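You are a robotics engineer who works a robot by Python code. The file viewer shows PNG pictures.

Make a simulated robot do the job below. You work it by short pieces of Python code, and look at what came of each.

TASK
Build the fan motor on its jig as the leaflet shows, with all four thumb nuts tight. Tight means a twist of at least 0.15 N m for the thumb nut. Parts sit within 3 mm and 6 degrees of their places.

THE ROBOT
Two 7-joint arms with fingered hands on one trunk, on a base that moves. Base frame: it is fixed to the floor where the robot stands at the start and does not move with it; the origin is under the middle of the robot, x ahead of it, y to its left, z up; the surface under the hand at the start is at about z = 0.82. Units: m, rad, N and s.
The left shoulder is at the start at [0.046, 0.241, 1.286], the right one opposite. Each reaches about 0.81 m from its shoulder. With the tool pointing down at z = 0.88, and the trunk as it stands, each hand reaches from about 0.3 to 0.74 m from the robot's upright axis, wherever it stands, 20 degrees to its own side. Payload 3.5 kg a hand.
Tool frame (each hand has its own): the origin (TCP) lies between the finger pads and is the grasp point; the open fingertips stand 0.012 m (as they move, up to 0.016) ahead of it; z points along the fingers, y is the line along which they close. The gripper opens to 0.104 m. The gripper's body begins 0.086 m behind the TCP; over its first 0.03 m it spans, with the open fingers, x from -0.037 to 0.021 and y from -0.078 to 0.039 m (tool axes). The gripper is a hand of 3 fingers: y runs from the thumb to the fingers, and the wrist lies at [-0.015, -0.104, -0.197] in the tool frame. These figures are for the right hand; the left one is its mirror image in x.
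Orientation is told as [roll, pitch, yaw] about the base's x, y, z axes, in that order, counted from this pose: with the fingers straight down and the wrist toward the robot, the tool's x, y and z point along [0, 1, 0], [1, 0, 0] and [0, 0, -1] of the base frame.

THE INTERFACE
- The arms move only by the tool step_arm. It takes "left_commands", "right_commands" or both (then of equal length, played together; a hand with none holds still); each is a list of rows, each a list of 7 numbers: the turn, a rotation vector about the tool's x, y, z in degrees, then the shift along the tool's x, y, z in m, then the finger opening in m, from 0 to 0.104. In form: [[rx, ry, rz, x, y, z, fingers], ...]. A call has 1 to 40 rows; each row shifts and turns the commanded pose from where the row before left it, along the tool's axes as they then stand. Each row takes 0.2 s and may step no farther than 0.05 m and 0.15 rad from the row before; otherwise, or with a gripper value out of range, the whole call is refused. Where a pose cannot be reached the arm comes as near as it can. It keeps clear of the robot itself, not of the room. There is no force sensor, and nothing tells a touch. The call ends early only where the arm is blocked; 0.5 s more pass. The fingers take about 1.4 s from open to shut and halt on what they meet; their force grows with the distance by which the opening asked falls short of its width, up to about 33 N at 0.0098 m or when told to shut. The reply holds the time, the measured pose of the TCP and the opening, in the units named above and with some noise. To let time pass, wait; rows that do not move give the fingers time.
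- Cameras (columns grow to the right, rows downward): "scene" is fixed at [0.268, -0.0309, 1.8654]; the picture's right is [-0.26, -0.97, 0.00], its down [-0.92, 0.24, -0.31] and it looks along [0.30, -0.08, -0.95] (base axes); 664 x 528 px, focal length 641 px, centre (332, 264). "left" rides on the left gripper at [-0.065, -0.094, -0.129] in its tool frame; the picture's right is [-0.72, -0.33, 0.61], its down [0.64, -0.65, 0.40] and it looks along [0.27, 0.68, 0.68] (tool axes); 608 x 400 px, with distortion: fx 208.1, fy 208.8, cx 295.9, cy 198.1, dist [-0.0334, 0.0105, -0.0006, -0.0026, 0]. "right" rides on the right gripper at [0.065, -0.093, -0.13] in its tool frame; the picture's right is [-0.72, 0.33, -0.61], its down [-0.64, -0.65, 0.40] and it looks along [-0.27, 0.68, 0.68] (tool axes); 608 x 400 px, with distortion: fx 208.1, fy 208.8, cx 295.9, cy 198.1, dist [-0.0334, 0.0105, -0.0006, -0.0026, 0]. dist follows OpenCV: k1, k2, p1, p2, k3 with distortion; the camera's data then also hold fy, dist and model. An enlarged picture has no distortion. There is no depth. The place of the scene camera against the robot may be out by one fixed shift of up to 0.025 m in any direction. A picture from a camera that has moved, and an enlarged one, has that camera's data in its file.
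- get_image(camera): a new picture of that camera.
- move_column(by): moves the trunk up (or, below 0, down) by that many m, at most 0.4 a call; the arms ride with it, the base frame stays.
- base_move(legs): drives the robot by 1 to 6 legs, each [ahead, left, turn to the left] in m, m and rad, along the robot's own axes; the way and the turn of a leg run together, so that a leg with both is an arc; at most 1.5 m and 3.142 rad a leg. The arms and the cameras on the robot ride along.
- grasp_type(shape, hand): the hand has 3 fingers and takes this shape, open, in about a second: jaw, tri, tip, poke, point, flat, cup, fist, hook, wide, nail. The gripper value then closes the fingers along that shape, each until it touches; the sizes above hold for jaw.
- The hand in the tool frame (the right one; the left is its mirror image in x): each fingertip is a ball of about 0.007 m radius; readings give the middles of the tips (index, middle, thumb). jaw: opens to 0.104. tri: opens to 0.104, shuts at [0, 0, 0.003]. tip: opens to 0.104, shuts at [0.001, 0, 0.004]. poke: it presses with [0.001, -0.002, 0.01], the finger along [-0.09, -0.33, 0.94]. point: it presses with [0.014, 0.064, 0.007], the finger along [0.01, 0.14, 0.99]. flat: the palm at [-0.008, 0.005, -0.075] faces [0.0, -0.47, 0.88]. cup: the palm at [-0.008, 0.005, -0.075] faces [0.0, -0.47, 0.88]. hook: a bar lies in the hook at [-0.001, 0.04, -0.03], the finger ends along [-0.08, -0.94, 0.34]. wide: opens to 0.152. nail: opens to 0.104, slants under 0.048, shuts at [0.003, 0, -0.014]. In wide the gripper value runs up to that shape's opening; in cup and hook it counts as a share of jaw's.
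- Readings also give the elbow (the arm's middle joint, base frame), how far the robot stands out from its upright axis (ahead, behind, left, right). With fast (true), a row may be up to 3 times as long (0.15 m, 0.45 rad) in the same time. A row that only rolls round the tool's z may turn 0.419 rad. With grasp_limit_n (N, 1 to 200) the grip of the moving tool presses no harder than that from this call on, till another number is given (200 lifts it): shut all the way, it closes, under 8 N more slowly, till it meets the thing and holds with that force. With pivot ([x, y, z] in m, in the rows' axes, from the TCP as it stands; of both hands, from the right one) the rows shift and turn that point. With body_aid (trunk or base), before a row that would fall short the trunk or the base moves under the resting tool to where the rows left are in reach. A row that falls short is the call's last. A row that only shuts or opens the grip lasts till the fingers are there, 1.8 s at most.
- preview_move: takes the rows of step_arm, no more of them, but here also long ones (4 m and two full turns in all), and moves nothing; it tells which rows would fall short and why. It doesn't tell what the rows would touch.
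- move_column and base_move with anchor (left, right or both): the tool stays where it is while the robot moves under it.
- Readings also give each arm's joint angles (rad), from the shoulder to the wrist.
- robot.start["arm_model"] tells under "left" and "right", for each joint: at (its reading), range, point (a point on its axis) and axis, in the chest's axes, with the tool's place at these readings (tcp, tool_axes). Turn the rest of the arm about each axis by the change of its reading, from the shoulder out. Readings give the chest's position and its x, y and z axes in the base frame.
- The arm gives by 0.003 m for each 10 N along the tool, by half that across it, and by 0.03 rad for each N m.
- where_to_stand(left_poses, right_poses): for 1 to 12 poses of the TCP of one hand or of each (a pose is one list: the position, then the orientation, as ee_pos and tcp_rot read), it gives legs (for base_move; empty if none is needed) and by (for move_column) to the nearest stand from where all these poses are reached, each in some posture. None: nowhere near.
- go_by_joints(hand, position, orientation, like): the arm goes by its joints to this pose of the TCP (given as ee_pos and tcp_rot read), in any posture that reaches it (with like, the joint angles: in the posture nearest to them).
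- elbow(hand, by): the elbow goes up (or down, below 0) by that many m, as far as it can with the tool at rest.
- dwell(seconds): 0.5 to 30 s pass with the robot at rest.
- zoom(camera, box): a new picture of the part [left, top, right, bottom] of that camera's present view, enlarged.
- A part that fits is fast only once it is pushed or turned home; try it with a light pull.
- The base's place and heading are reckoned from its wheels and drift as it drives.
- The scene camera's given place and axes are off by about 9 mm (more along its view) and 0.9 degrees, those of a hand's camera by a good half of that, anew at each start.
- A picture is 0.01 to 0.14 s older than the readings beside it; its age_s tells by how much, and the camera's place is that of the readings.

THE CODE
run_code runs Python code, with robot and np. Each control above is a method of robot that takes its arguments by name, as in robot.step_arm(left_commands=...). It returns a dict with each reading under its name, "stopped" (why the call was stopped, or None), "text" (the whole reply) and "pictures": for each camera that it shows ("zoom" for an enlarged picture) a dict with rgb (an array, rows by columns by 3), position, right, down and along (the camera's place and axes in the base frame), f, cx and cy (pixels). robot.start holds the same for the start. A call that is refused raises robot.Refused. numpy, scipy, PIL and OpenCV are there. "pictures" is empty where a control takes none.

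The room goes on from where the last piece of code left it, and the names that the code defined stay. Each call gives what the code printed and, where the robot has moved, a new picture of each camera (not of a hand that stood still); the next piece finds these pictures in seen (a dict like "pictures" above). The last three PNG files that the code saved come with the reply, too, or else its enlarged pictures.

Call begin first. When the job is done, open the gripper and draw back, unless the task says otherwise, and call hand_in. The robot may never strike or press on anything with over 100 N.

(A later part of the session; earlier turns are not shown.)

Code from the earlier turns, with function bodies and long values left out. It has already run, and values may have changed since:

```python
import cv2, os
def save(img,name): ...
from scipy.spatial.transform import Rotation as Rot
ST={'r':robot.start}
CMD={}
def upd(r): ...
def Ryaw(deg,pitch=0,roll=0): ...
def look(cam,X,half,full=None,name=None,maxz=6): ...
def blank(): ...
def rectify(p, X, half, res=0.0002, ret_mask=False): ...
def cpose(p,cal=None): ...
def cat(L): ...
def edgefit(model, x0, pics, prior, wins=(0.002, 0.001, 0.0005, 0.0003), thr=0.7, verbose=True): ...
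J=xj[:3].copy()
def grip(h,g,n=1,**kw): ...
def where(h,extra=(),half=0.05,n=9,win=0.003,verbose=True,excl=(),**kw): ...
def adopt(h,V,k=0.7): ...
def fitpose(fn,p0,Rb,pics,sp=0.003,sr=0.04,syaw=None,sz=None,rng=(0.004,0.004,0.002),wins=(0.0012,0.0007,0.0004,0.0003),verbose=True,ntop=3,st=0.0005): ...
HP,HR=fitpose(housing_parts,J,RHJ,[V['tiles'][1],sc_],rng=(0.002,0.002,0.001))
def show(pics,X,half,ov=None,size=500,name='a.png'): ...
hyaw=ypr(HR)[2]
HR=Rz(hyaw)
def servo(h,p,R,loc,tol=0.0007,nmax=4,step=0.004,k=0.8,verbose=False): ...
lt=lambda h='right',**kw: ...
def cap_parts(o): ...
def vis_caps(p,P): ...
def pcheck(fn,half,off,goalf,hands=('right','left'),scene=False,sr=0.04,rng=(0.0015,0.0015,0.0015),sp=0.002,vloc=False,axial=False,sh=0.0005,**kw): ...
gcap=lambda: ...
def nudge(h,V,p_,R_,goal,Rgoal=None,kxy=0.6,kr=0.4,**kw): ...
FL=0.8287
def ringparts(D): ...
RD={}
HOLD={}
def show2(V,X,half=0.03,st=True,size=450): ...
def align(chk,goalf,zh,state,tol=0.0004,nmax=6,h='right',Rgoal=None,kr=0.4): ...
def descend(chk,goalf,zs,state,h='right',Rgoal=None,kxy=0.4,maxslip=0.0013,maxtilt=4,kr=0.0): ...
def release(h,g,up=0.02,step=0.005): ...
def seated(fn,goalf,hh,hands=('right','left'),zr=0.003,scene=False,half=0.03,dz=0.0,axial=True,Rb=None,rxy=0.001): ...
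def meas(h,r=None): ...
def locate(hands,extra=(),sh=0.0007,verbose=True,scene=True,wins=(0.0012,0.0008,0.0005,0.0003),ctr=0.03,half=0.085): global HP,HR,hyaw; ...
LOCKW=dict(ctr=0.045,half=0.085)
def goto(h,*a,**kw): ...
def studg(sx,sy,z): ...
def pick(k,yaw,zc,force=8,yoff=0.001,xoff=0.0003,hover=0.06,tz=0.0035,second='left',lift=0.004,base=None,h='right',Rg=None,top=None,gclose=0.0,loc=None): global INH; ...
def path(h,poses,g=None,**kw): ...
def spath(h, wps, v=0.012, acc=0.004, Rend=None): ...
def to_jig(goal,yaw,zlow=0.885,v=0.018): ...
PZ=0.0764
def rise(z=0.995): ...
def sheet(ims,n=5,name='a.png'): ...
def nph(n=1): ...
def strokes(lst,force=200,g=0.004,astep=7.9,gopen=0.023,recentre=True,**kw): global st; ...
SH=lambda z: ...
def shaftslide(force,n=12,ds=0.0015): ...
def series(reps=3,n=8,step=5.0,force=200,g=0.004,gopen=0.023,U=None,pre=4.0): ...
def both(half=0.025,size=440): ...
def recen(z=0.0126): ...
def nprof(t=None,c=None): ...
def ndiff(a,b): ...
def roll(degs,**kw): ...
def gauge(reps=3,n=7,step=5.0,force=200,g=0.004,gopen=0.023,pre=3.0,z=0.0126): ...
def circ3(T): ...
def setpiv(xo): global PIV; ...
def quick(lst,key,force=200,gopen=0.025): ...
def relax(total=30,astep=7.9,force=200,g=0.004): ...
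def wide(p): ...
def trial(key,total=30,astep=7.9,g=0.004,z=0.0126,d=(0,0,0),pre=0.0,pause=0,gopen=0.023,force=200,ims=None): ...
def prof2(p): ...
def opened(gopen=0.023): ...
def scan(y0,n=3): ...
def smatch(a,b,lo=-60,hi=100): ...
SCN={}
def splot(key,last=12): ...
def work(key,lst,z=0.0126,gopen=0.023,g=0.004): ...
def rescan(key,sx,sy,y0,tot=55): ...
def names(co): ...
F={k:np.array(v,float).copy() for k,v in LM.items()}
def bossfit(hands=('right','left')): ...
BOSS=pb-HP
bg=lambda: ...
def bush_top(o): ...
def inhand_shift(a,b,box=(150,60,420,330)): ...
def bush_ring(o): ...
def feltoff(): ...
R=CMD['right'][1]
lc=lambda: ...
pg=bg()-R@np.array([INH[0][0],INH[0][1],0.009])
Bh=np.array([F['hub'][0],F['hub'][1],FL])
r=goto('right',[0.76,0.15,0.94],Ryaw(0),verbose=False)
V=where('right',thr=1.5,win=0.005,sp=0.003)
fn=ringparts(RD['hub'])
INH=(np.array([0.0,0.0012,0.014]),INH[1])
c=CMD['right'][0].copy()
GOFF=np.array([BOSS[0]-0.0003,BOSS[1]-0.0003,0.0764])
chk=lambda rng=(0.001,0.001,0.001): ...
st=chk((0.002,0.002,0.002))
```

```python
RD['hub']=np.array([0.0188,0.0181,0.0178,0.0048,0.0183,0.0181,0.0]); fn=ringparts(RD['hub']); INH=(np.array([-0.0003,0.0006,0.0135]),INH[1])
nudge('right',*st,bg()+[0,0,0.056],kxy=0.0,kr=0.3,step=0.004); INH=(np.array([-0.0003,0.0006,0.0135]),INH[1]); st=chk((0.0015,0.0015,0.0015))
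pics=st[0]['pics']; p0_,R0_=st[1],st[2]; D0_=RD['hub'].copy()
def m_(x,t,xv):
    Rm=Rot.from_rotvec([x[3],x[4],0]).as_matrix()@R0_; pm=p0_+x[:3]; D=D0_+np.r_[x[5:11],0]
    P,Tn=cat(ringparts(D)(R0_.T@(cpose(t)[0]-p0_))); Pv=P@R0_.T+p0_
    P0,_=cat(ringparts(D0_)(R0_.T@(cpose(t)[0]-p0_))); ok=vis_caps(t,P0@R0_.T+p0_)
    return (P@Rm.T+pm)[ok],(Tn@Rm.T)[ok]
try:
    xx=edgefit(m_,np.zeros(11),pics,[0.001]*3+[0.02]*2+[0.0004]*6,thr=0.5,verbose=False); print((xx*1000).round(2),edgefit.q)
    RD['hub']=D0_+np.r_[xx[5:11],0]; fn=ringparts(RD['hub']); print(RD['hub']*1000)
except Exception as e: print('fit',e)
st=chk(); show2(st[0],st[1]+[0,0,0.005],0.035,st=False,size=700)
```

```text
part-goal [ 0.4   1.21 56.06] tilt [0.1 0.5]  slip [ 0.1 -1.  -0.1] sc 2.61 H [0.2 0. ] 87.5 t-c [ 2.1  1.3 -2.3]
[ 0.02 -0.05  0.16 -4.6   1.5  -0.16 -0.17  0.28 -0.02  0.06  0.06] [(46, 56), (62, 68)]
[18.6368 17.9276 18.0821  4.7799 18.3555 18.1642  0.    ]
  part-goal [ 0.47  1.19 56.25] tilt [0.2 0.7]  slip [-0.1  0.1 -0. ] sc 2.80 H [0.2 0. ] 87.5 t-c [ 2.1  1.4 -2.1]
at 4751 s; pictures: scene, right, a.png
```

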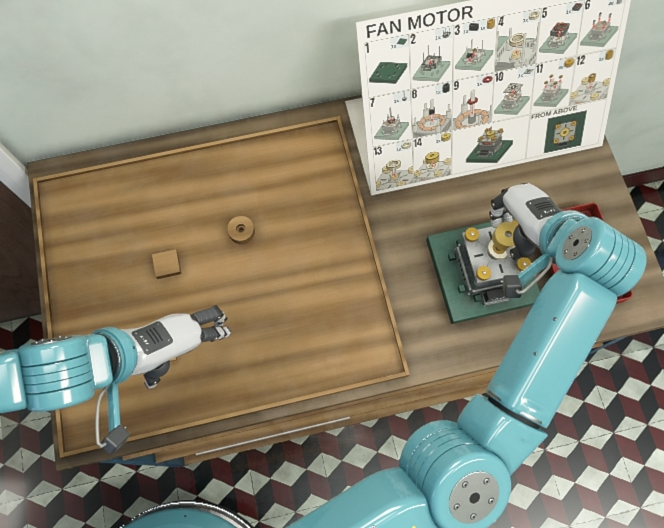

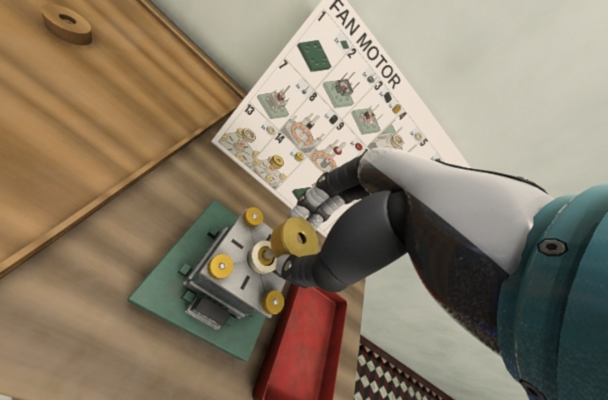

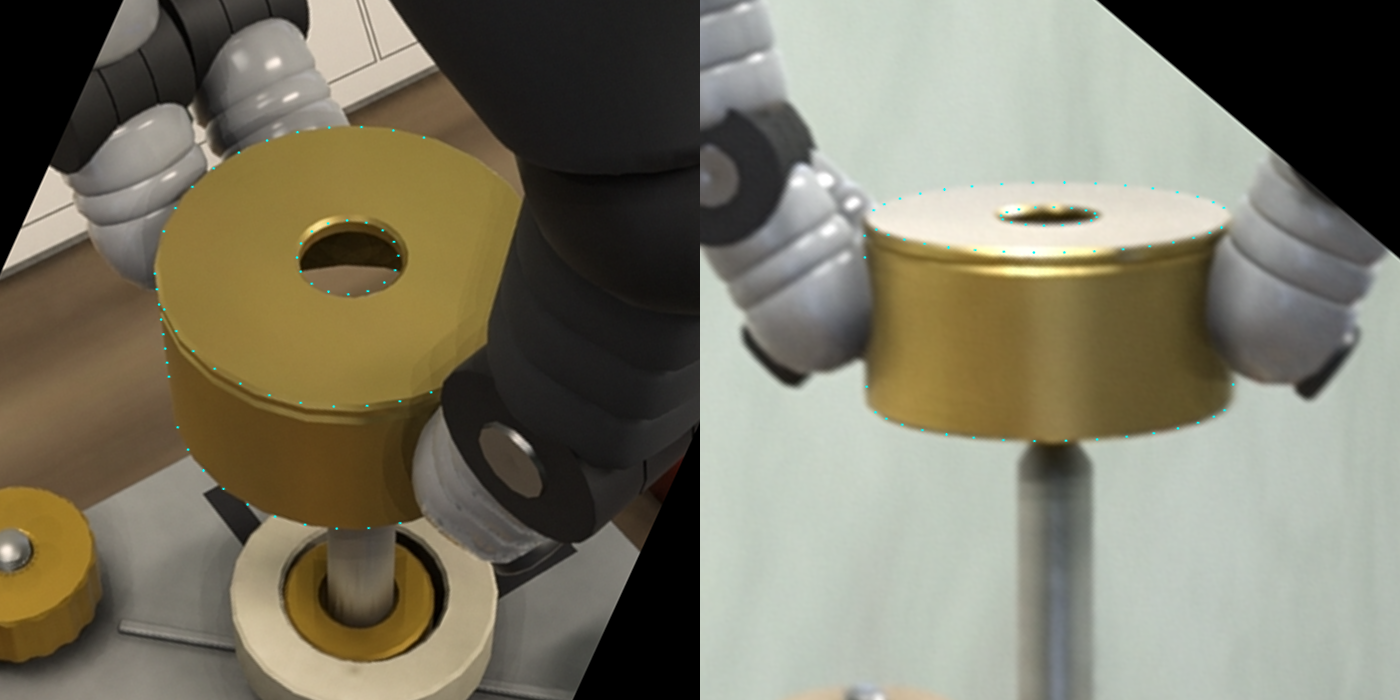

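```python
st,ok=descend(chk,bg,[0.047,0.040],st,maxslip=0.0015,kxy=0.6,kr=0.3)
st=align(chk,bg,0.0372,st,tol=0.0005,nmax=5,kr=0.0)
st,ok=descend(chk,bg,[0.0345,0.032,0.029,0.025,0.020],st,maxslip=0.0015,kxy=0.4)
if ok:
    GOFF=GOFF+[0,-0.0002,0]; st=align(chk,bg,0.0178,st,tol=0.00035,nmax=6,kr=0.0)
print(ok); show2(st[0],st[1]+[0,0,0.003],0.035,st=False,size=600)
```

```text
part-goal [ 0.05 -0.9  47.53] tilt [-1.2  1.5]  slip [-0.1 -0.  -0.2] sc 2.65 H [ 0.2 -0. ] 87.5 t-c [ 2.   0.1 -1.8]
  part-goal [-0.18  0.37 39.87] tilt [-0.4  1.1]  slip [-0.  -0.5 -0.5] sc 2.69 H [ 0.2 -0. ] 87.5 t-c [ 2.3  0.8 -2.5]
  part-goal [-0.49 -0.55 37.08] tilt [0.1 1. ]  slip [ 0.  -0.1 -0.1] sc 2.70 H [ 0.2 -0. ] 87.5 t-c [ 2.   0.1 -2.6]
  part-goal [-0.33  0.99 37.25] tilt [-0.5  1.1]  slip [ 0.1 -0.  -0. ] sc 2.60 H [ 0.2 -0.1] 87.5 t-c [ 1.9  1.2 -2.6]
  part-goal [ 0.56 -0.81 37.01] tilt [-0.4  1. ]  slip [-0.1  0.2  0.2] sc 2.68 H [ 0.2 -0. ] 87.5 t-c [ 2.4  0.2 -2.5]
  part-goal [-0.76  0.25 37.77] tilt [-0.4  1.1]  slip [ 0.  -0.1 -0.2] sc 2.61 H [ 0.2 -0.1] 87.5 t-c [ 1.5  0.7 -2.2]
  part-goal [-0.62  0.08 36.71] tilt [-0.4  1.1]  slip [-0.1  0.1  0.2] sc 2.62 H [ 0.2 -0. ] 87.6 t-c [ 1.1  0.8 -2.5]
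  part-goal [ 0.16  0.06 35.01] tilt [-0.3  1. ]  slip [ 0.2 -0.2 -0.3] sc 2.69 H [ 0.2 -0. ] 87.5 t-c [ 1.8  0.6 -2.3]
  part-goal [-0.47  0.72 32.97] tilt [0.4 0.8]  slip [-0.1  0.4  0.4] sc 2.71 H [ 0.2 -0. ] 87.5 t-c [ 1.   1.4 -0.9]
  part-goal [ 0.26 -0.27 28.19] tilt [0.1 1.1]  slip [ 0.1 -0.3 -0.4] sc 2.29 H [ 0.2 -0.1] 87.5 t-c [ 1.8  0.5 -2.1]
  part-goal [ 0.18 -0.16 24.99] tilt [0.5 0.9]  slip [-0.1  0.2  0.2] sc 2.20 H [ 0.2 -0. ] 87.5 t-c [ 1.6  0.7 -1.9]
  part-goal [ 0.27 -0.63 19.44] tilt [0.1 1.3]  slip [-0.2  0.2  0.2] sc 2.19 H [0.2 0.1] 87.7 t-c [ 1.6  0.4 -2.3]
  part-goal [-0.76  0.33 18.73] tilt [0.5 0.9]  slip [ 0.3 -0.2 -0.4] sc 2.24 H [0.3 0. ] 87.6 t-c [ 1.   0.6 -1.7]
  part-goal [ 0.08  0.49 17.94] tilt [0.4 0.9]  slip [ 0.1 -0.2 -0.2] sc 2.12 H [ 0.2 -0.1] 87.6 t-c [ 1.6  0.8 -1.8]
  part-goal [ 0.22  0.31 17.86] tilt [0.4 0.7]  slip [-0.1  0.3  0.2] sc 2.13 H [ 0.2 -0. ] 87.6 t-c [ 1.5  1.  -1.5]
  part-goal [-0.13  0.53 17.97] tilt [0.  0.8]  slip [ 0.2 -0.5 -0.4] sc 2.09 H [ 0.2 -0. ] 87.5 t-c [ 1.8  1.2 -1.7]
  part-goal [ 0.33  0.38 16.84] tilt [0.2 0.5]  slip [-0.1  0.6  0.3] sc 2.04 H [ 0.2 -0. ] 87.5 t-c [ 1.6  1.5 -2.4]
  part-goal [-0.19 -0.77 18.26] tilt [0.5 0.9]  slip [-0.1 -0.1  0. ] sc 2.09 H [0.2 0. ] 87.6 t-c [ 1.4  0.7 -1.9]
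True
at 4772 s; pictures: scene, right, a.png
```

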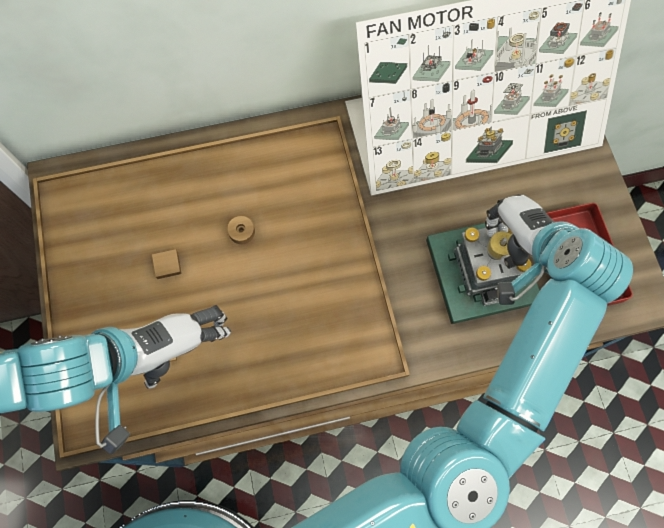

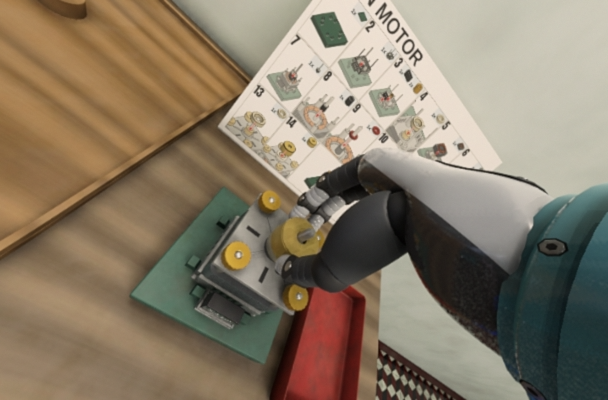

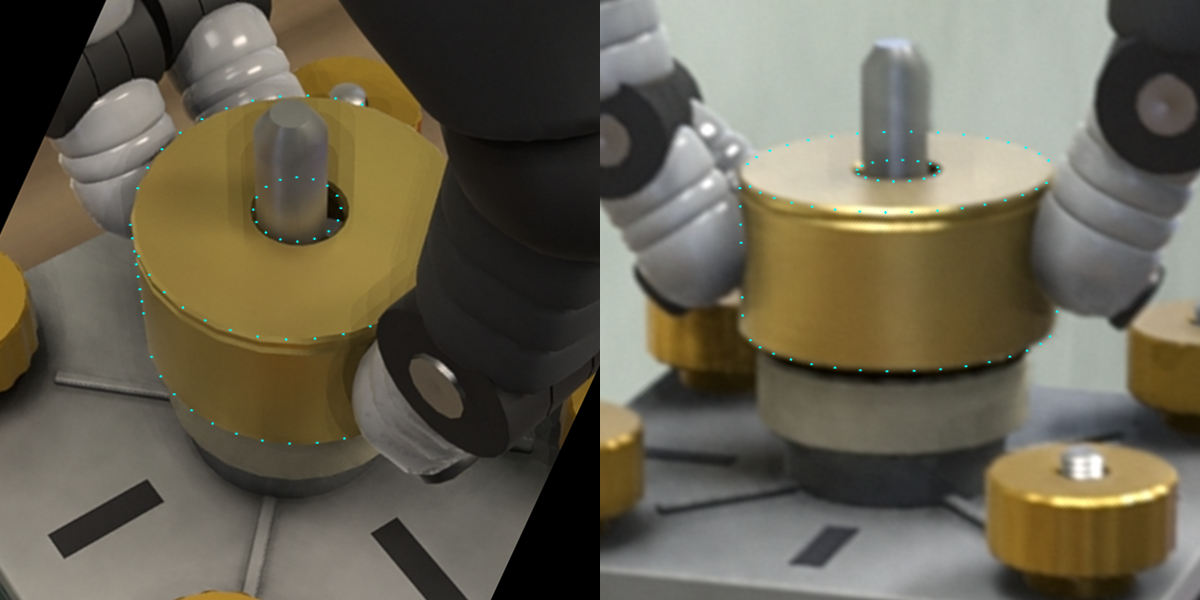

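```python
st=align(chk,bg,0.0172,st,tol=0.00045,nmax=4,kr=0.0)
st,ok=descend(chk,bg,[0.0152,0.0135,0.0115,0.009,0.0065,0.004,0.002],st,maxslip=0.0013,kxy=0.3)
print(ok); show2(st[0],st[1]+[0,0,0.005],0.035,st=False,size=600)
```

```text
part-goal [ 0.09  0.34 17.46] tilt [-0.4  1.1]  slip [ 0.  -0.2 -0.2] sc 2.03 H [0.2 0. ] 87.5 t-c [ 1.7  1.3 -1.9]
  part-goal [-0.01  0.08 13.97] tilt [0.2 1. ]  slip [-0.1  0.2  0.4] sc 2.21 H [0.2 0. ] 87.6 t-c [ 1.5  1.2 -2.7]
  part-goal [ 0.    0.24 14.13] tilt [0.2 0.6]  slip [ 0.1 -0.1 -0.2] sc 2.20 H [0.3 0. ] 87.6 t-c [ 1.6  1.3 -2.3]
  part-goal [ 0.71 -0.9  11.44] tilt [-0.7  0.8]  slip [-0.1 -0.  -0. ] sc 2.22 H [0.2 0. ] 87.6 t-c [ 2.3  0.3 -2.4]
  part-goal [-0.11  0.33  9.32] tilt [-0.5 -0.5]  slip [ 0.8 -0.2  0.1] sc 2.34 H [ 0.3 -0. ] 87.6 t-c [ 1.9  0.4 -2. ]
  part-goal [0.25 0.18 6.55] tilt [-0.4 -0.2]  slip [-0.2  0.5  0.3] sc 2.37 H [ 0.3 -0. ] 87.6 t-c [ 1.8  0.6 -1.6]
  part-goal [0.15 0.32 4.95] tilt [-0.3 -0.2]  slip [ 0.  -0.2 -0.2] sc 2.24 H [ 0.2 -0.1] 87.5 t-c [ 1.8  0.7 -0.8]
  part-goal [-0.17  0.43  1.36] tilt [-0.5 -0.5]  slip [ 0.3 -0.4 -0.2] sc 2.02 H [ 0.3 -0.1] 87.5 t-c [ 2.1  0.6 -1.6]
True
at 4781 s; pictures: scene, right, a.png
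```

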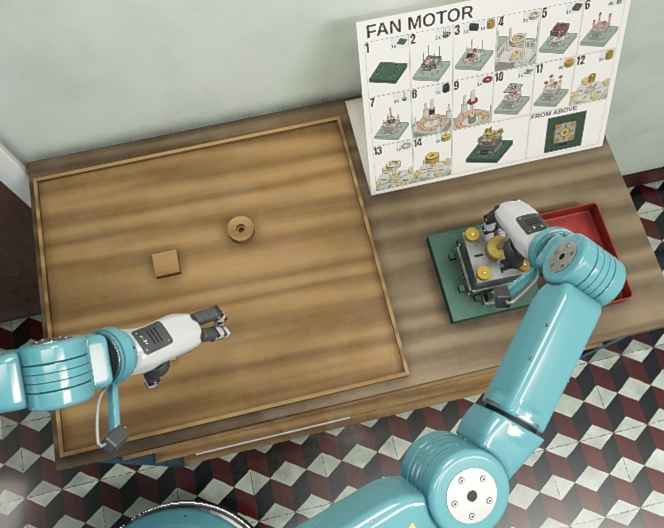

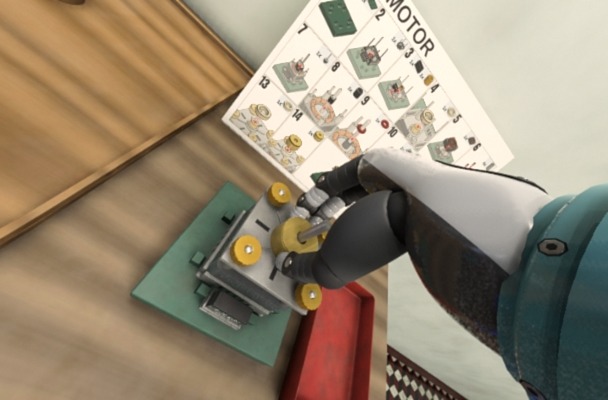

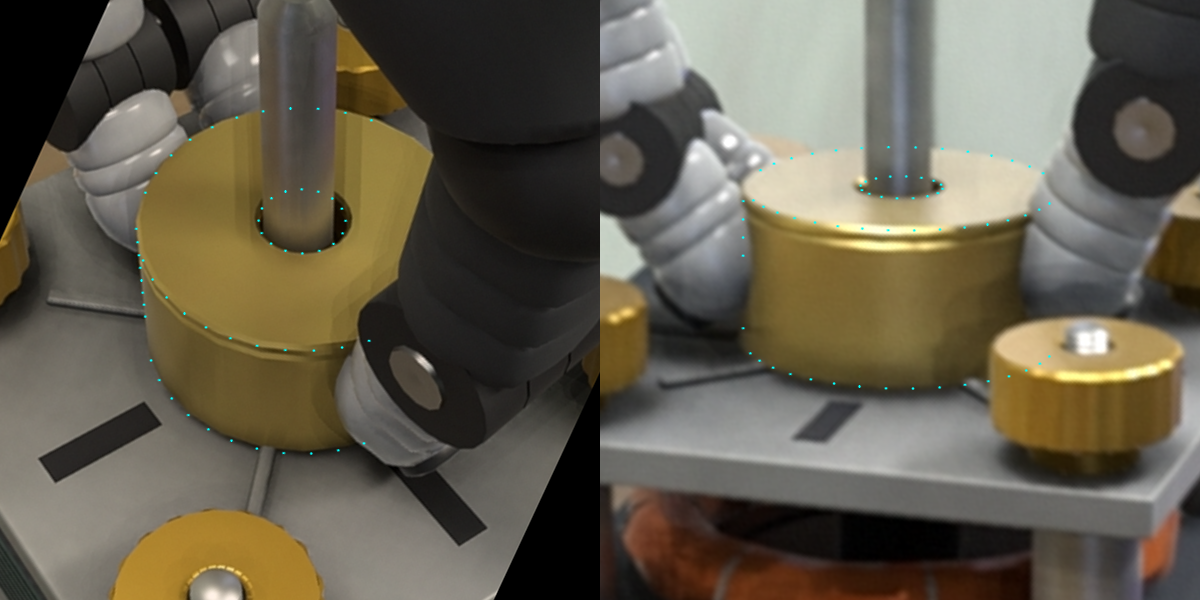

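```python
nudge('right',*st,bg()+[0,0,-0.0002],kxy=0.3,kr=0.0,step=0.002); st=chk()
release('right',0.040,up=0.022); st=seated(fn,bg,0.01,zr=0.002,half=0.035); show2(st[0],st[1]+[0,0,0.008],0.035,st=False,size=600)
```

```text
part-goal [-0.12  0.18  0.6 ] tilt [-0.1  0.8]  slip [-0.3  0.1 -0.2] sc 2.19 H [ 0.3 -0. ] 87.5 t-c [ 2.   0.8 -1. ]
seated [ 0.21 -0.15  0.45] tilt [-0.1  0.8] sc 2.22 H [ 0.2 -0. ] 87.6
at 4786 s; pictures: scene, right, a.png
```

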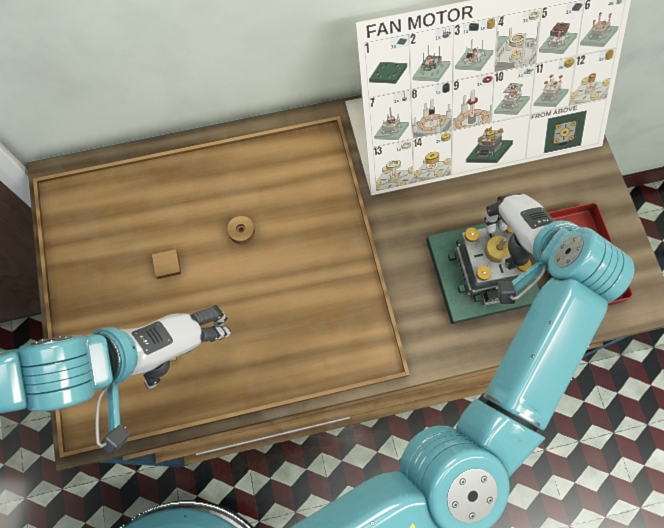

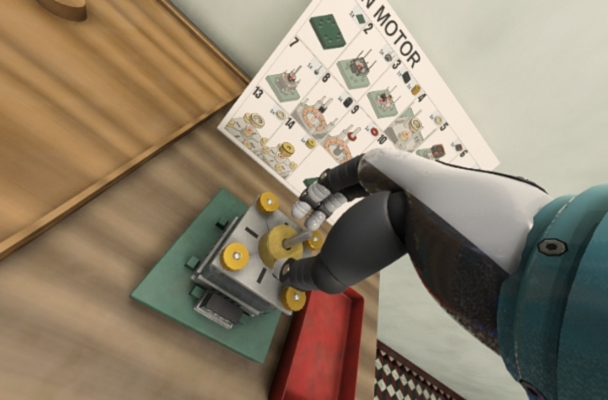

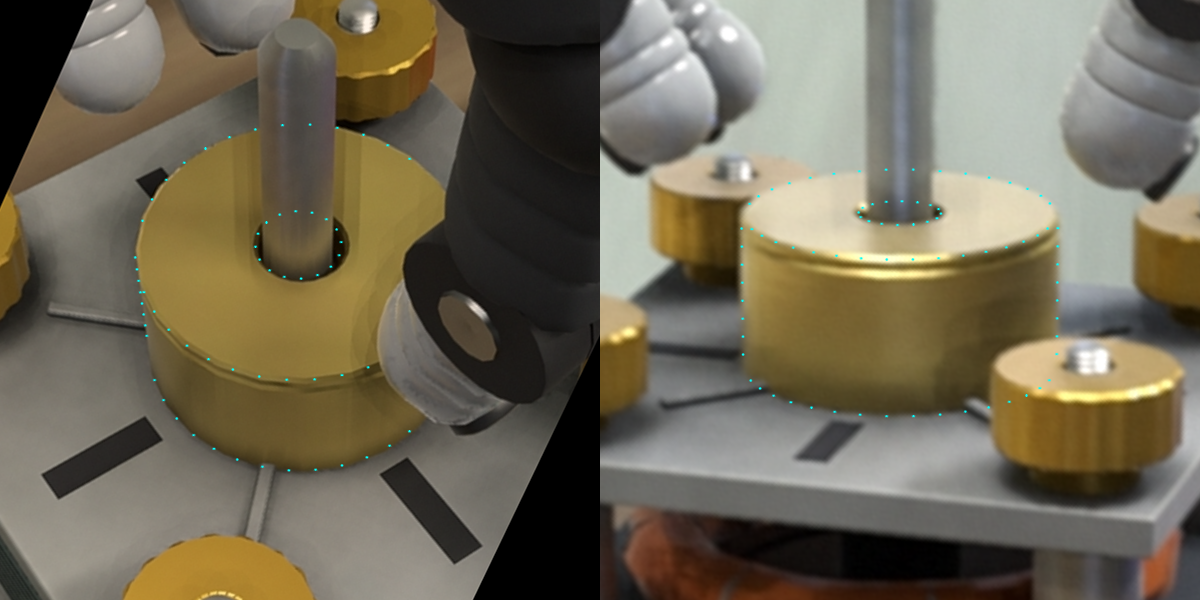

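```python
grip('right',0.0115,3,grasp_limit_n=5); print(ST['r']['right_fingertips'])
R=CMD['right'][1]; V=lc(); adopt('right',V,1.0); pg=bg()+[0,0,0.019+0.0035+0.0085+0.003]-R@[0,0.0,0]
V=servo('right',pg,R,lc,tol=0.0007,k=0.6,step=0.003,nmax=3); c0=CMD['right'][0].copy()
for d_ in (3,5,7,9,11):
    goto('right',c0-[0,0,d_*0.001],step=0.002,verbose=False); pm,_=meas('right'); V=lc(); print(d_,'lag %.1f'%((V['true'][0]-CMD['right'][0])[2]*1000),(np.array(ST['r']['right_fingertips'])*1000).round(1).tolist())
    if (V['true'][0]-CMD['right'][0])[2]>0.0055: break
imp=both(0.04)
goto('right',c0+[0,0,0.004],step=0.004,verbose=False); grip('right',0.040,3,grasp_limit_n=200)
st=seated(fn,bg,0.01,zr=0.002,half=0.035); show2(st[0],st[1]+[0,0,0.008],0.035,st=False,size=600)
```

```text
[[0.0093, 0.0129, 0.004], [-0.0079, 0.0131, 0.0043], [-0.0008, -0.0129, 0.0029]]
  servo err [-0.2 -0.6  0.4] rot 0.30
3 lag -0.1 [[9.3, 12.9, 4.0], [-7.9, 13.1, 4.3], [-0.1, -13.7, 2.7]]
5 lag 1.5 [[9.3, 12.9, 4.0], [-7.9, 13.1, 4.3], [0.0, -13.1, 3.5]]
7 lag 3.3 [[9.3, 12.9, 4.0], [-7.9, 13.1, 4.3], [-0.1, -13.9, 3.2]]
9 lag 5.3 [[9.3, 12.9, 4.0], [-9.3, 13.7, 3.5], [0.7, -13.3, 2.8]]
11 lag 7.2 [[9.3, 12.9, 4.0], [-9.3, 13.7, 3.5], [0.7, -13.3, 2.8]]
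seated [-0.17 -0.08  0.44] tilt [-0.2  0.8] sc 2.24 H [ 0.2 -0. ] 87.6
at 4799 s; pictures: scene, right, a.png
```

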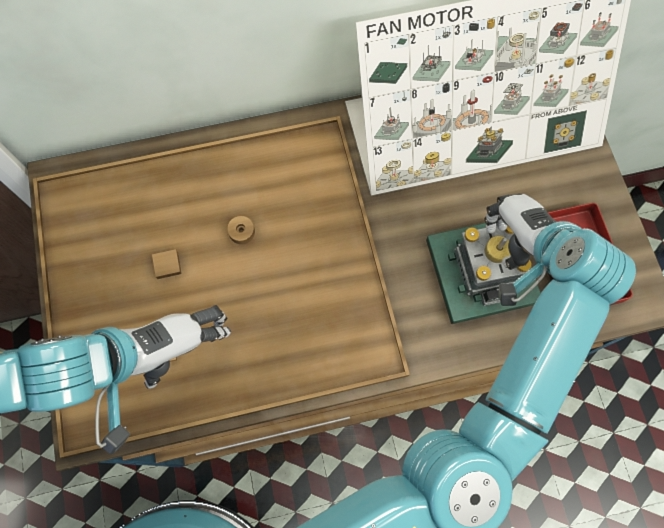

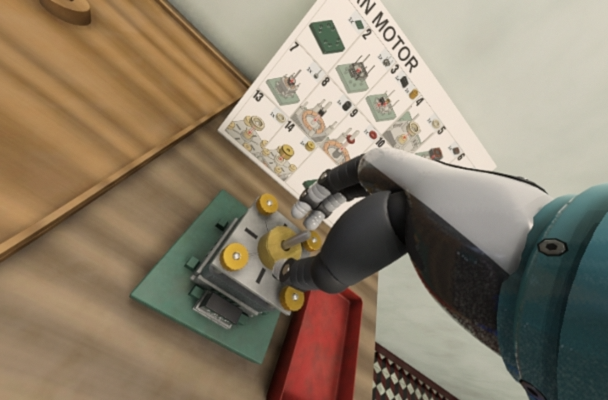

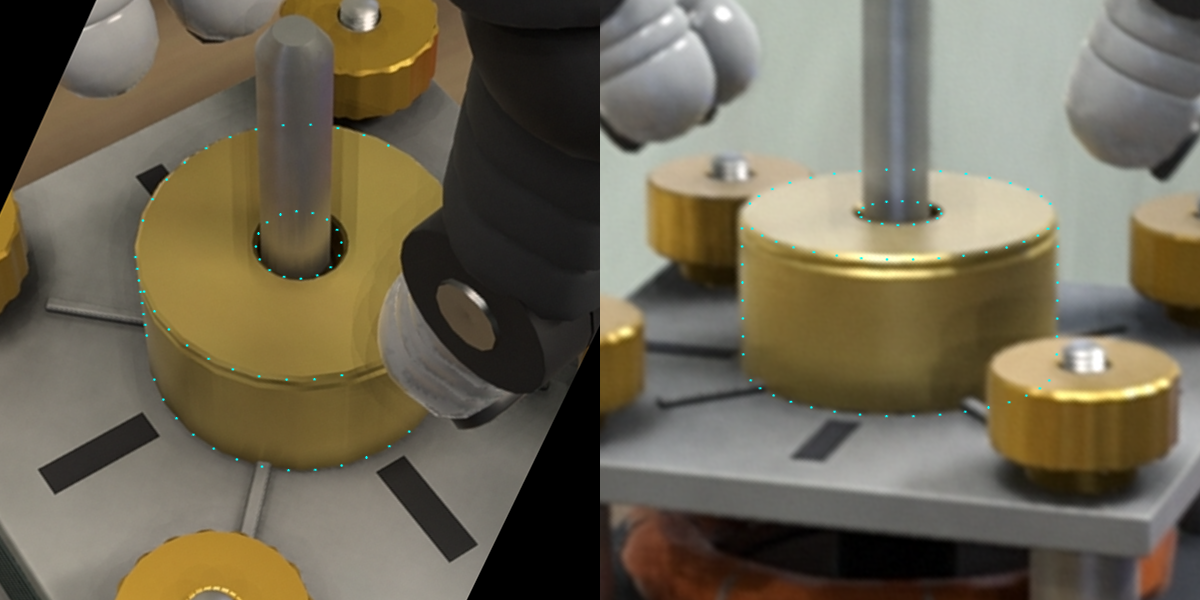

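```python
rise(1.0); outs=[]
for key,sx,sy in [('FL',1,1),('NL',-1,1),('NR',-1,-1),('FR',1,-1)]:
    ng=studg(sx,sy,PZ); off=np.array([0,0,0.0]) 
    r=goto('right',[ng()[0]+0.005,ng()[1]-0.025,0.992],Ryaw(-5),verbose=False); upd(robot.dwell(seconds=0.5))
    try:
        P_=nprof(); e,w=prof2(P_); S=(e/np.maximum(w,1e-6),w); ref=SCN[key][-1] if key!='FL' else SCN['FL'][-5]
        print(key,r['bad'],'change %.1f (%.2f; %.1f %.2f)'%smatch(ref,S,-19,19),'overlap %.0f deg'%((ref[1]*w).sum()/4))
    except Exception as ex: print(key,'no reading',ex)
    t=look('right',ng()+[0,0,0.008],0.02); outs.append(rectify(t,ng()+[0,0,0.008],0.02,0.0001))
goto('right',[0.50,-0.36,1.0],Ryaw(-10),verbose=False)
Vs=locate(['right','left'],[(HP+[0,0,0.05],0.09)],verbose=True,sh=0.0005,**LOCKW); print((HP-J)*1000,hyaw)
sheet(outs,4,'b.png')
a=Vs['right']['tiles'][1]['rgb']; b=Vs['left']['tiles'][1]['rgb']; save(np.hstack([cv2.resize(a,(912,596)),cv2.resize(b,(912,596))]),'a.png')
```

```text
FL False change -18.8 (0.24; 19.0 -1.00) overlap 34 deg
NL False change -1.8 (0.89; 18.2 0.84) overlap 64 deg
STOPPED None ['right hand out of reach, approached as far as the arm can: row 3 (row 3: the arm is stretched; short by 0.016 m and 0.0 rad)', "right joints allow a turn about the tool's z of: [0.0, 0.0]"]
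right at [ 0.5063 -0.3841  0.9925] err mm [ 1.9 17.4  0.5] rot err deg [ 0.05 -0.06  0.16] grip 0.0391 t 4803.9
NR True change 0.0 (0.97; 19.0 0.04) overlap 66 deg
STOPPED None ['right hand out of reach, approached as far as the arm can: row 1 (row 1: the arm is stretched; short by 0.02 m and 0.0 rad)', "right joints allow a turn about the tool's z of: [0.0, 0.0]"]
right at [ 0.5076 -0.3838  0.9936] err mm [-58.6  20.4   1.6] rot err deg [ 0.05 -0.06  0.16] grip 0.0391 t 4804.8
FR True change 0.5 (0.98; 19.0 0.46) overlap 53 deg
  housing [ 0.2 -0. ] 87.48 [(203, 283), (161, 267), (234, 336)]  right true-cmd [-3.5 -0.8 -0.9] left true-cmd [-2.  -0.8  0.4]
[ 0.1989 -0.0028  0.    ] 87.47781188143709
at 4807 s; pictures: scene, right, b.png, a.png
```

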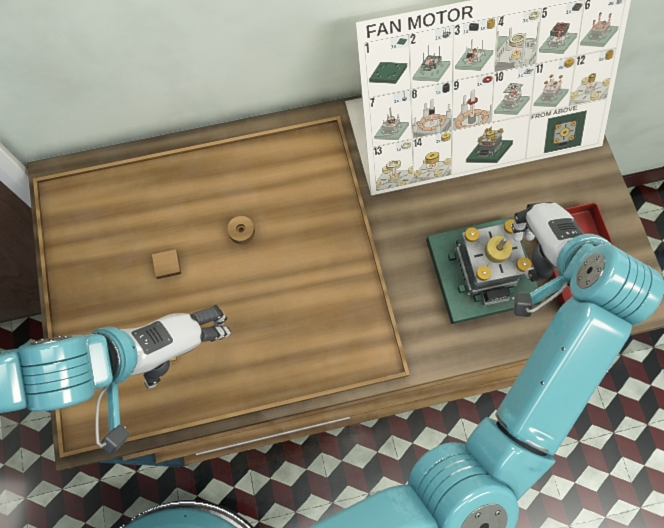

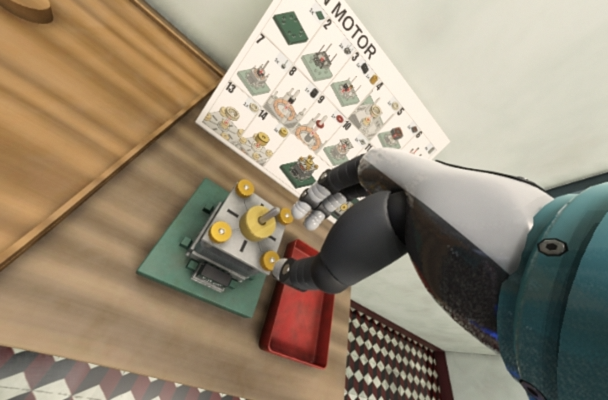

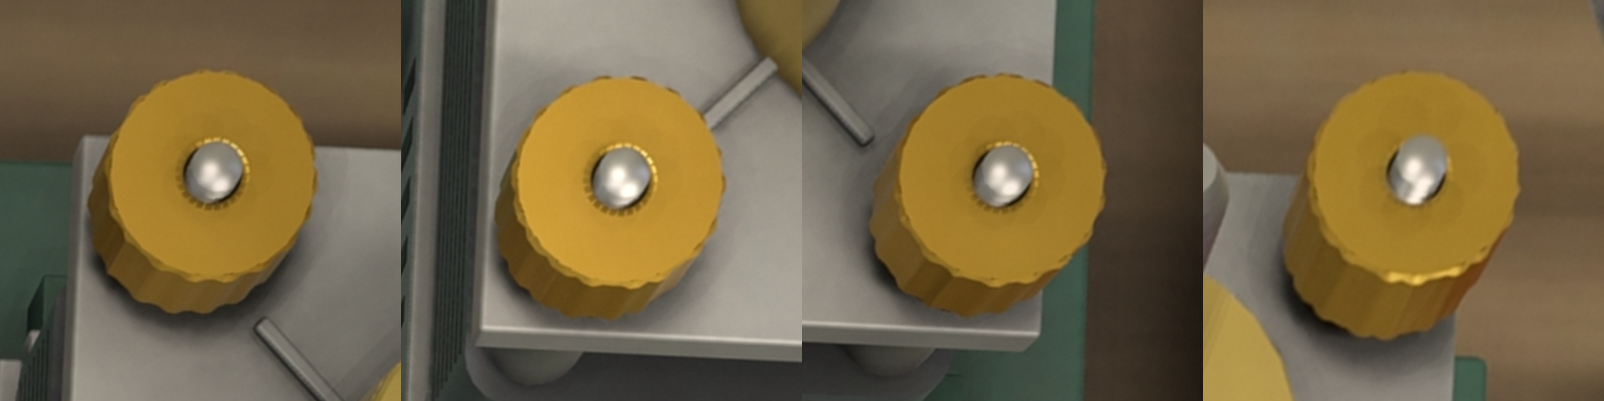

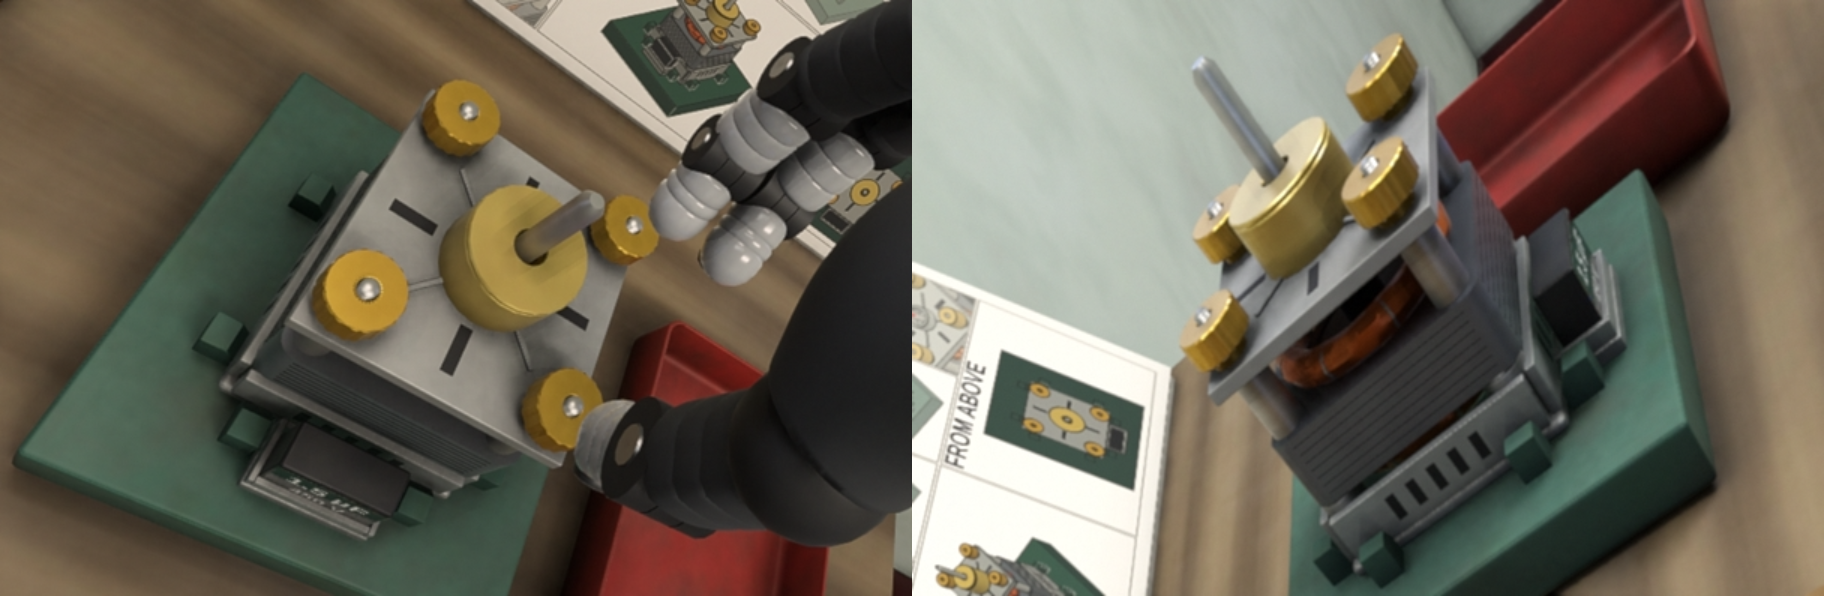

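```python
ng=studg(1,1,PZ); goto('right',[ng()[0]+0.005,ng()[1]-0.02,0.992],Ryaw(-5),verbose=False); upd(robot.dwell(seconds=0.5))
e,w=prof2(nprof()); S=(e/np.maximum(w,1e-6),w); print('FL change %.1f (%.2f; %.1f %.2f)'%smatch(SCN['FL'][-1],S,-30,30))
goto('right',[0.47,-0.335,0.995],Ryaw(-20),verbose=False); goto('right',[0.45,-0.335,0.96],Ryaw(-20),verbose=False)
try:
    g_=gcap(); print(g_-HP)
    Vs=locate(['right','left'],[(g_+[0,0,0.01],0.035)],verbose=False,sh=0.0003,**LOCKW); pics=[Vs[k]['tiles'][1] for k in ('right','left','scene')]
    p_,R_=fitpose(cap_parts,g_,HR,pics,rng=(0.002,0.002,0.002),sr=0.04,verbose=False); print('capacitor',((p_-g_)*1000).round(1),np.degrees(Rot.from_matrix(R_@HR.T).as_rotvec()).round(1),fitpose.s)
    show(pics,g_+[0,0,0.01],0.035,fitpose.ov,size=600)
except Exception as ex:
    import traceback; traceback.print_exc(); blank()
```

```text
FL change -0.2 (0.98; 19.0 0.36)
[-0.052   0.0023  0.005 ]
capacitor [-0.2 -0.4 -0.1] [-1.1  0.3  0.4] 2.129249667962559
at 4812 s; pictures: scene, right, a.png
```

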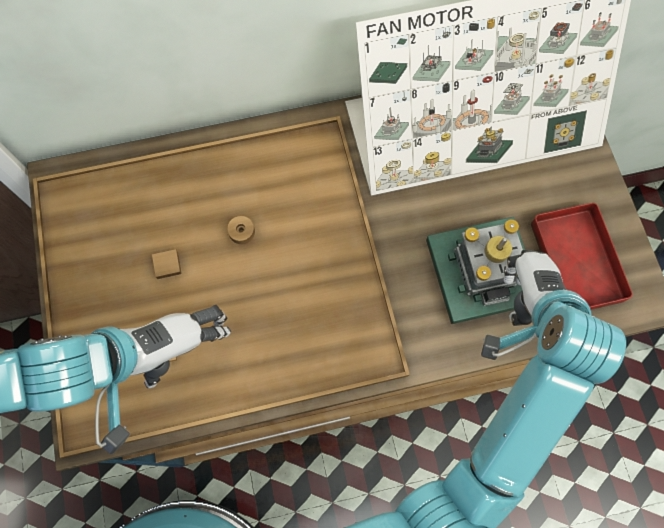

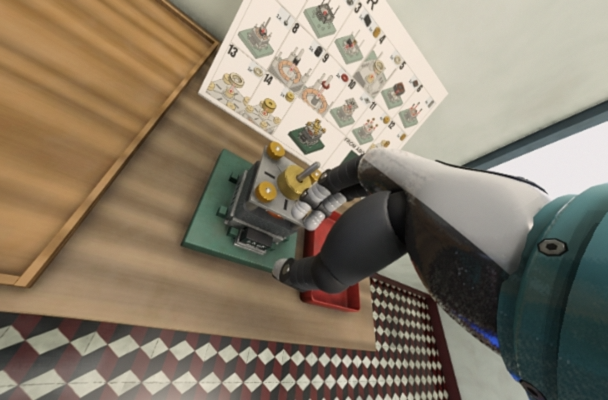

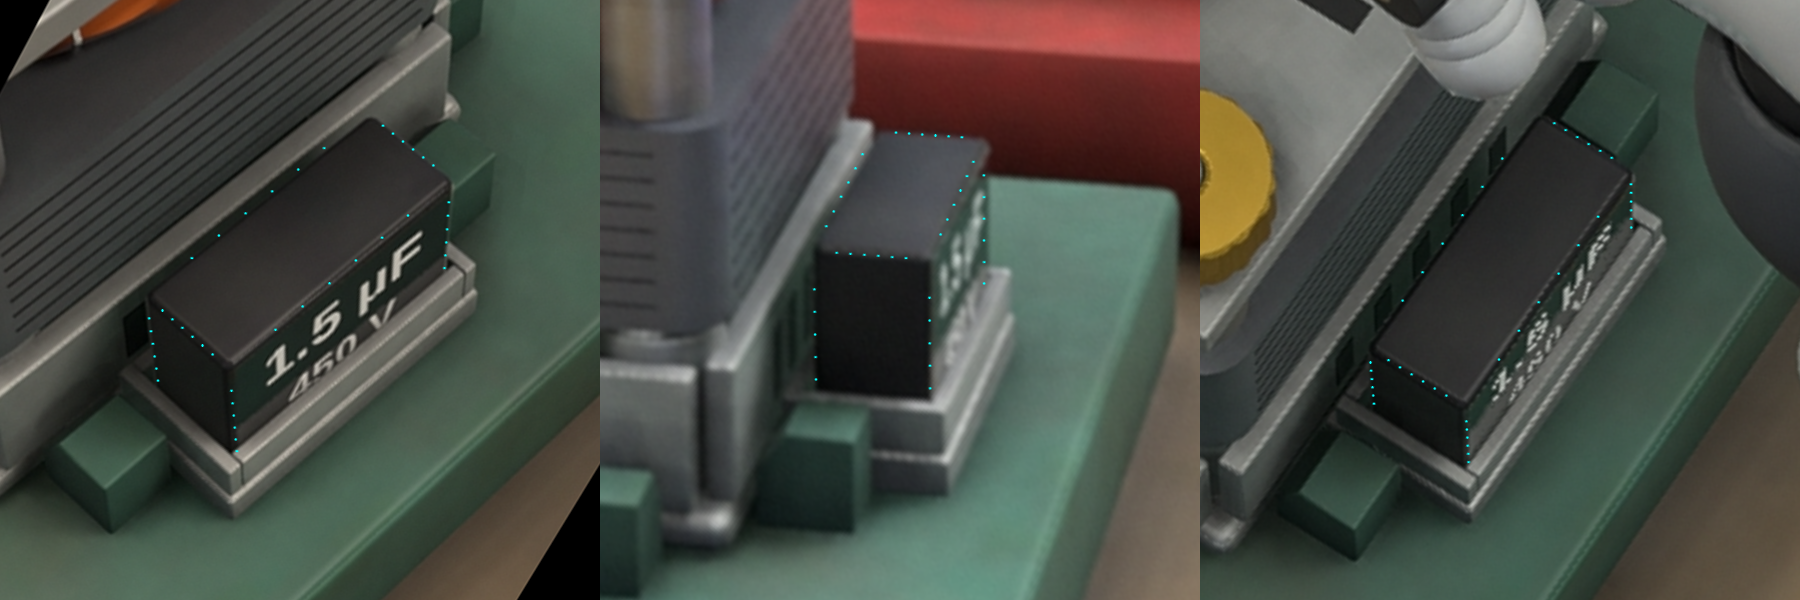

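```python
c=CMD['right'][0]; goto('right',[c[0]-0.01,c[1],1.04],step=0.012,verbose=False)
r=goto('right',[0.52,-0.10,1.07],Ryaw(0),verbose=False); print(r['bad'])
goto('left',[0.52,0.42,1.02],Ryaw(-40),step=0.04,verbose=False)
r=goto('right',[0.56,0.0,1.07],Ryaw(0),verbose=False); print(r['bad'])
upd(robot.grasp_type(shape='jaw',hand='right')); grip('right',0.104,4,grasp_limit_n=200); upd(robot.dwell(seconds=3))
print(ST['r']['right_grip_width'],ST['r']['left_grip_width'],ST['r']['right_ee_pos'],ST['r']['right_elbow'])
z1=robot.zoom(camera='scene',box=[420,195,560,330])['pictures']['zoom']['rgb']; s0=robot.start['pictures']['scene']['rgb']; s1=robot.get_image(camera='scene')['pictures']['scene']['rgb']
save(np.hstack([s0,s1,cv2.resize(z1,(548,528))]),'a.png')
```

```text
False
False
0.0979 0.1037 [0.5622, -0.0009, 1.0679] [0.2177, -0.1478, 1.1986]
at 4824 s; pictures: scene, right, left, a.png
```

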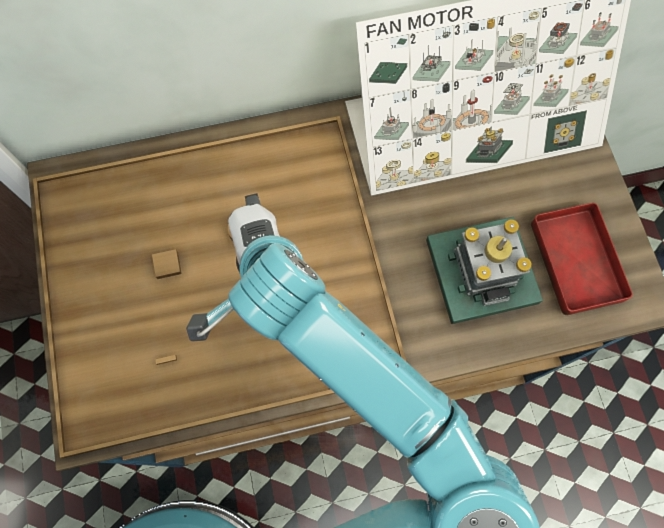

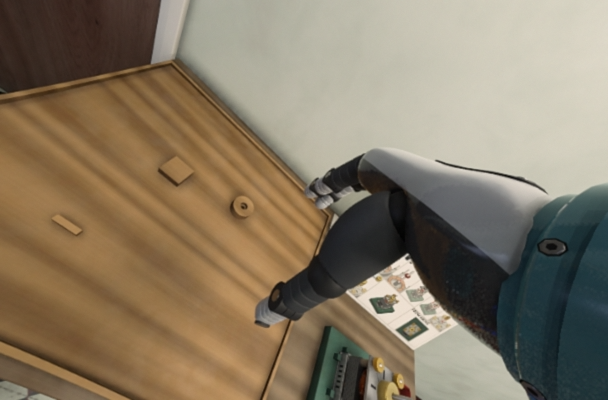

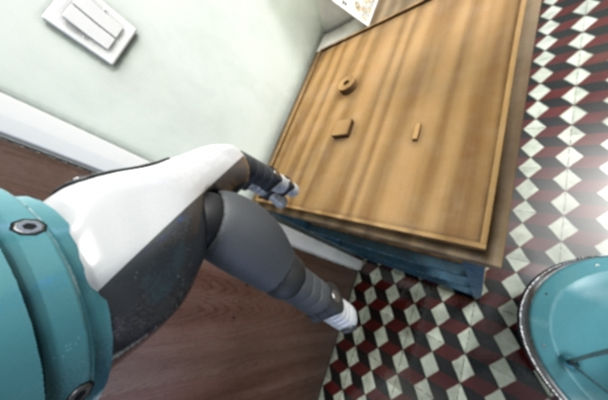

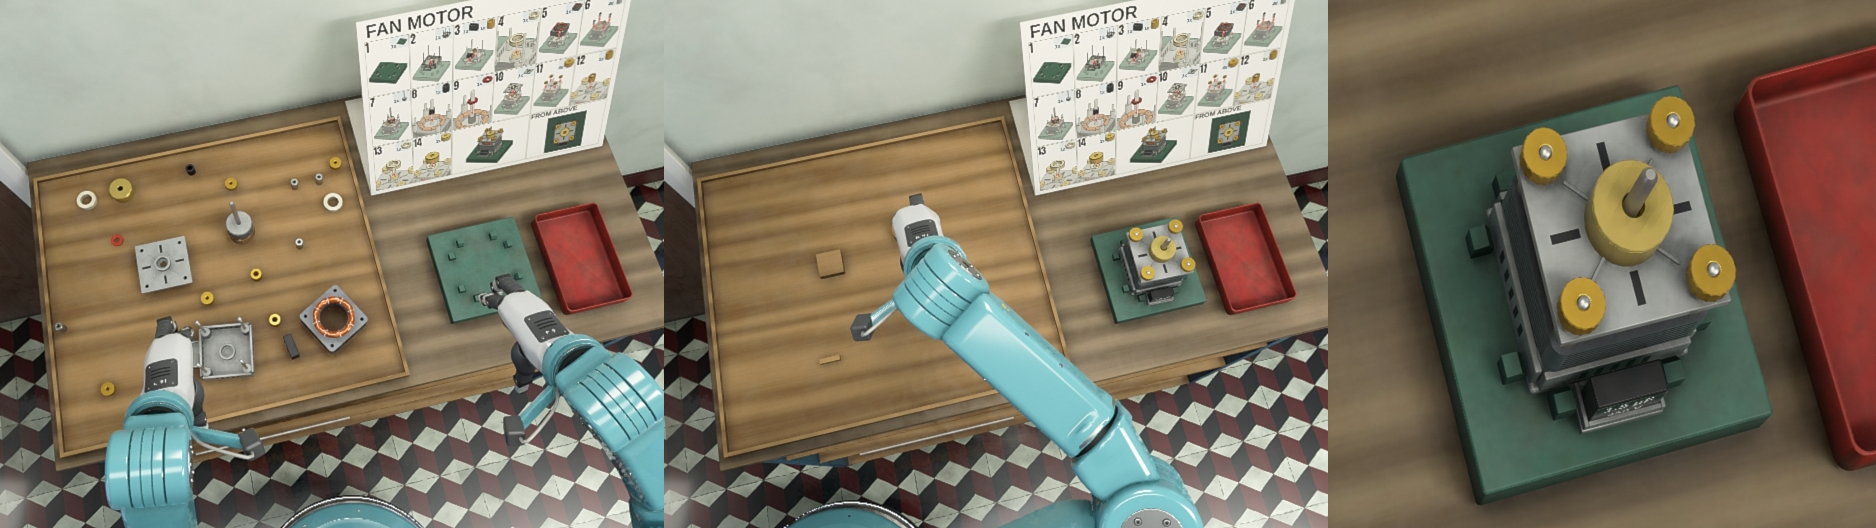

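Request:
hand_in()

```text
Handed in.
```

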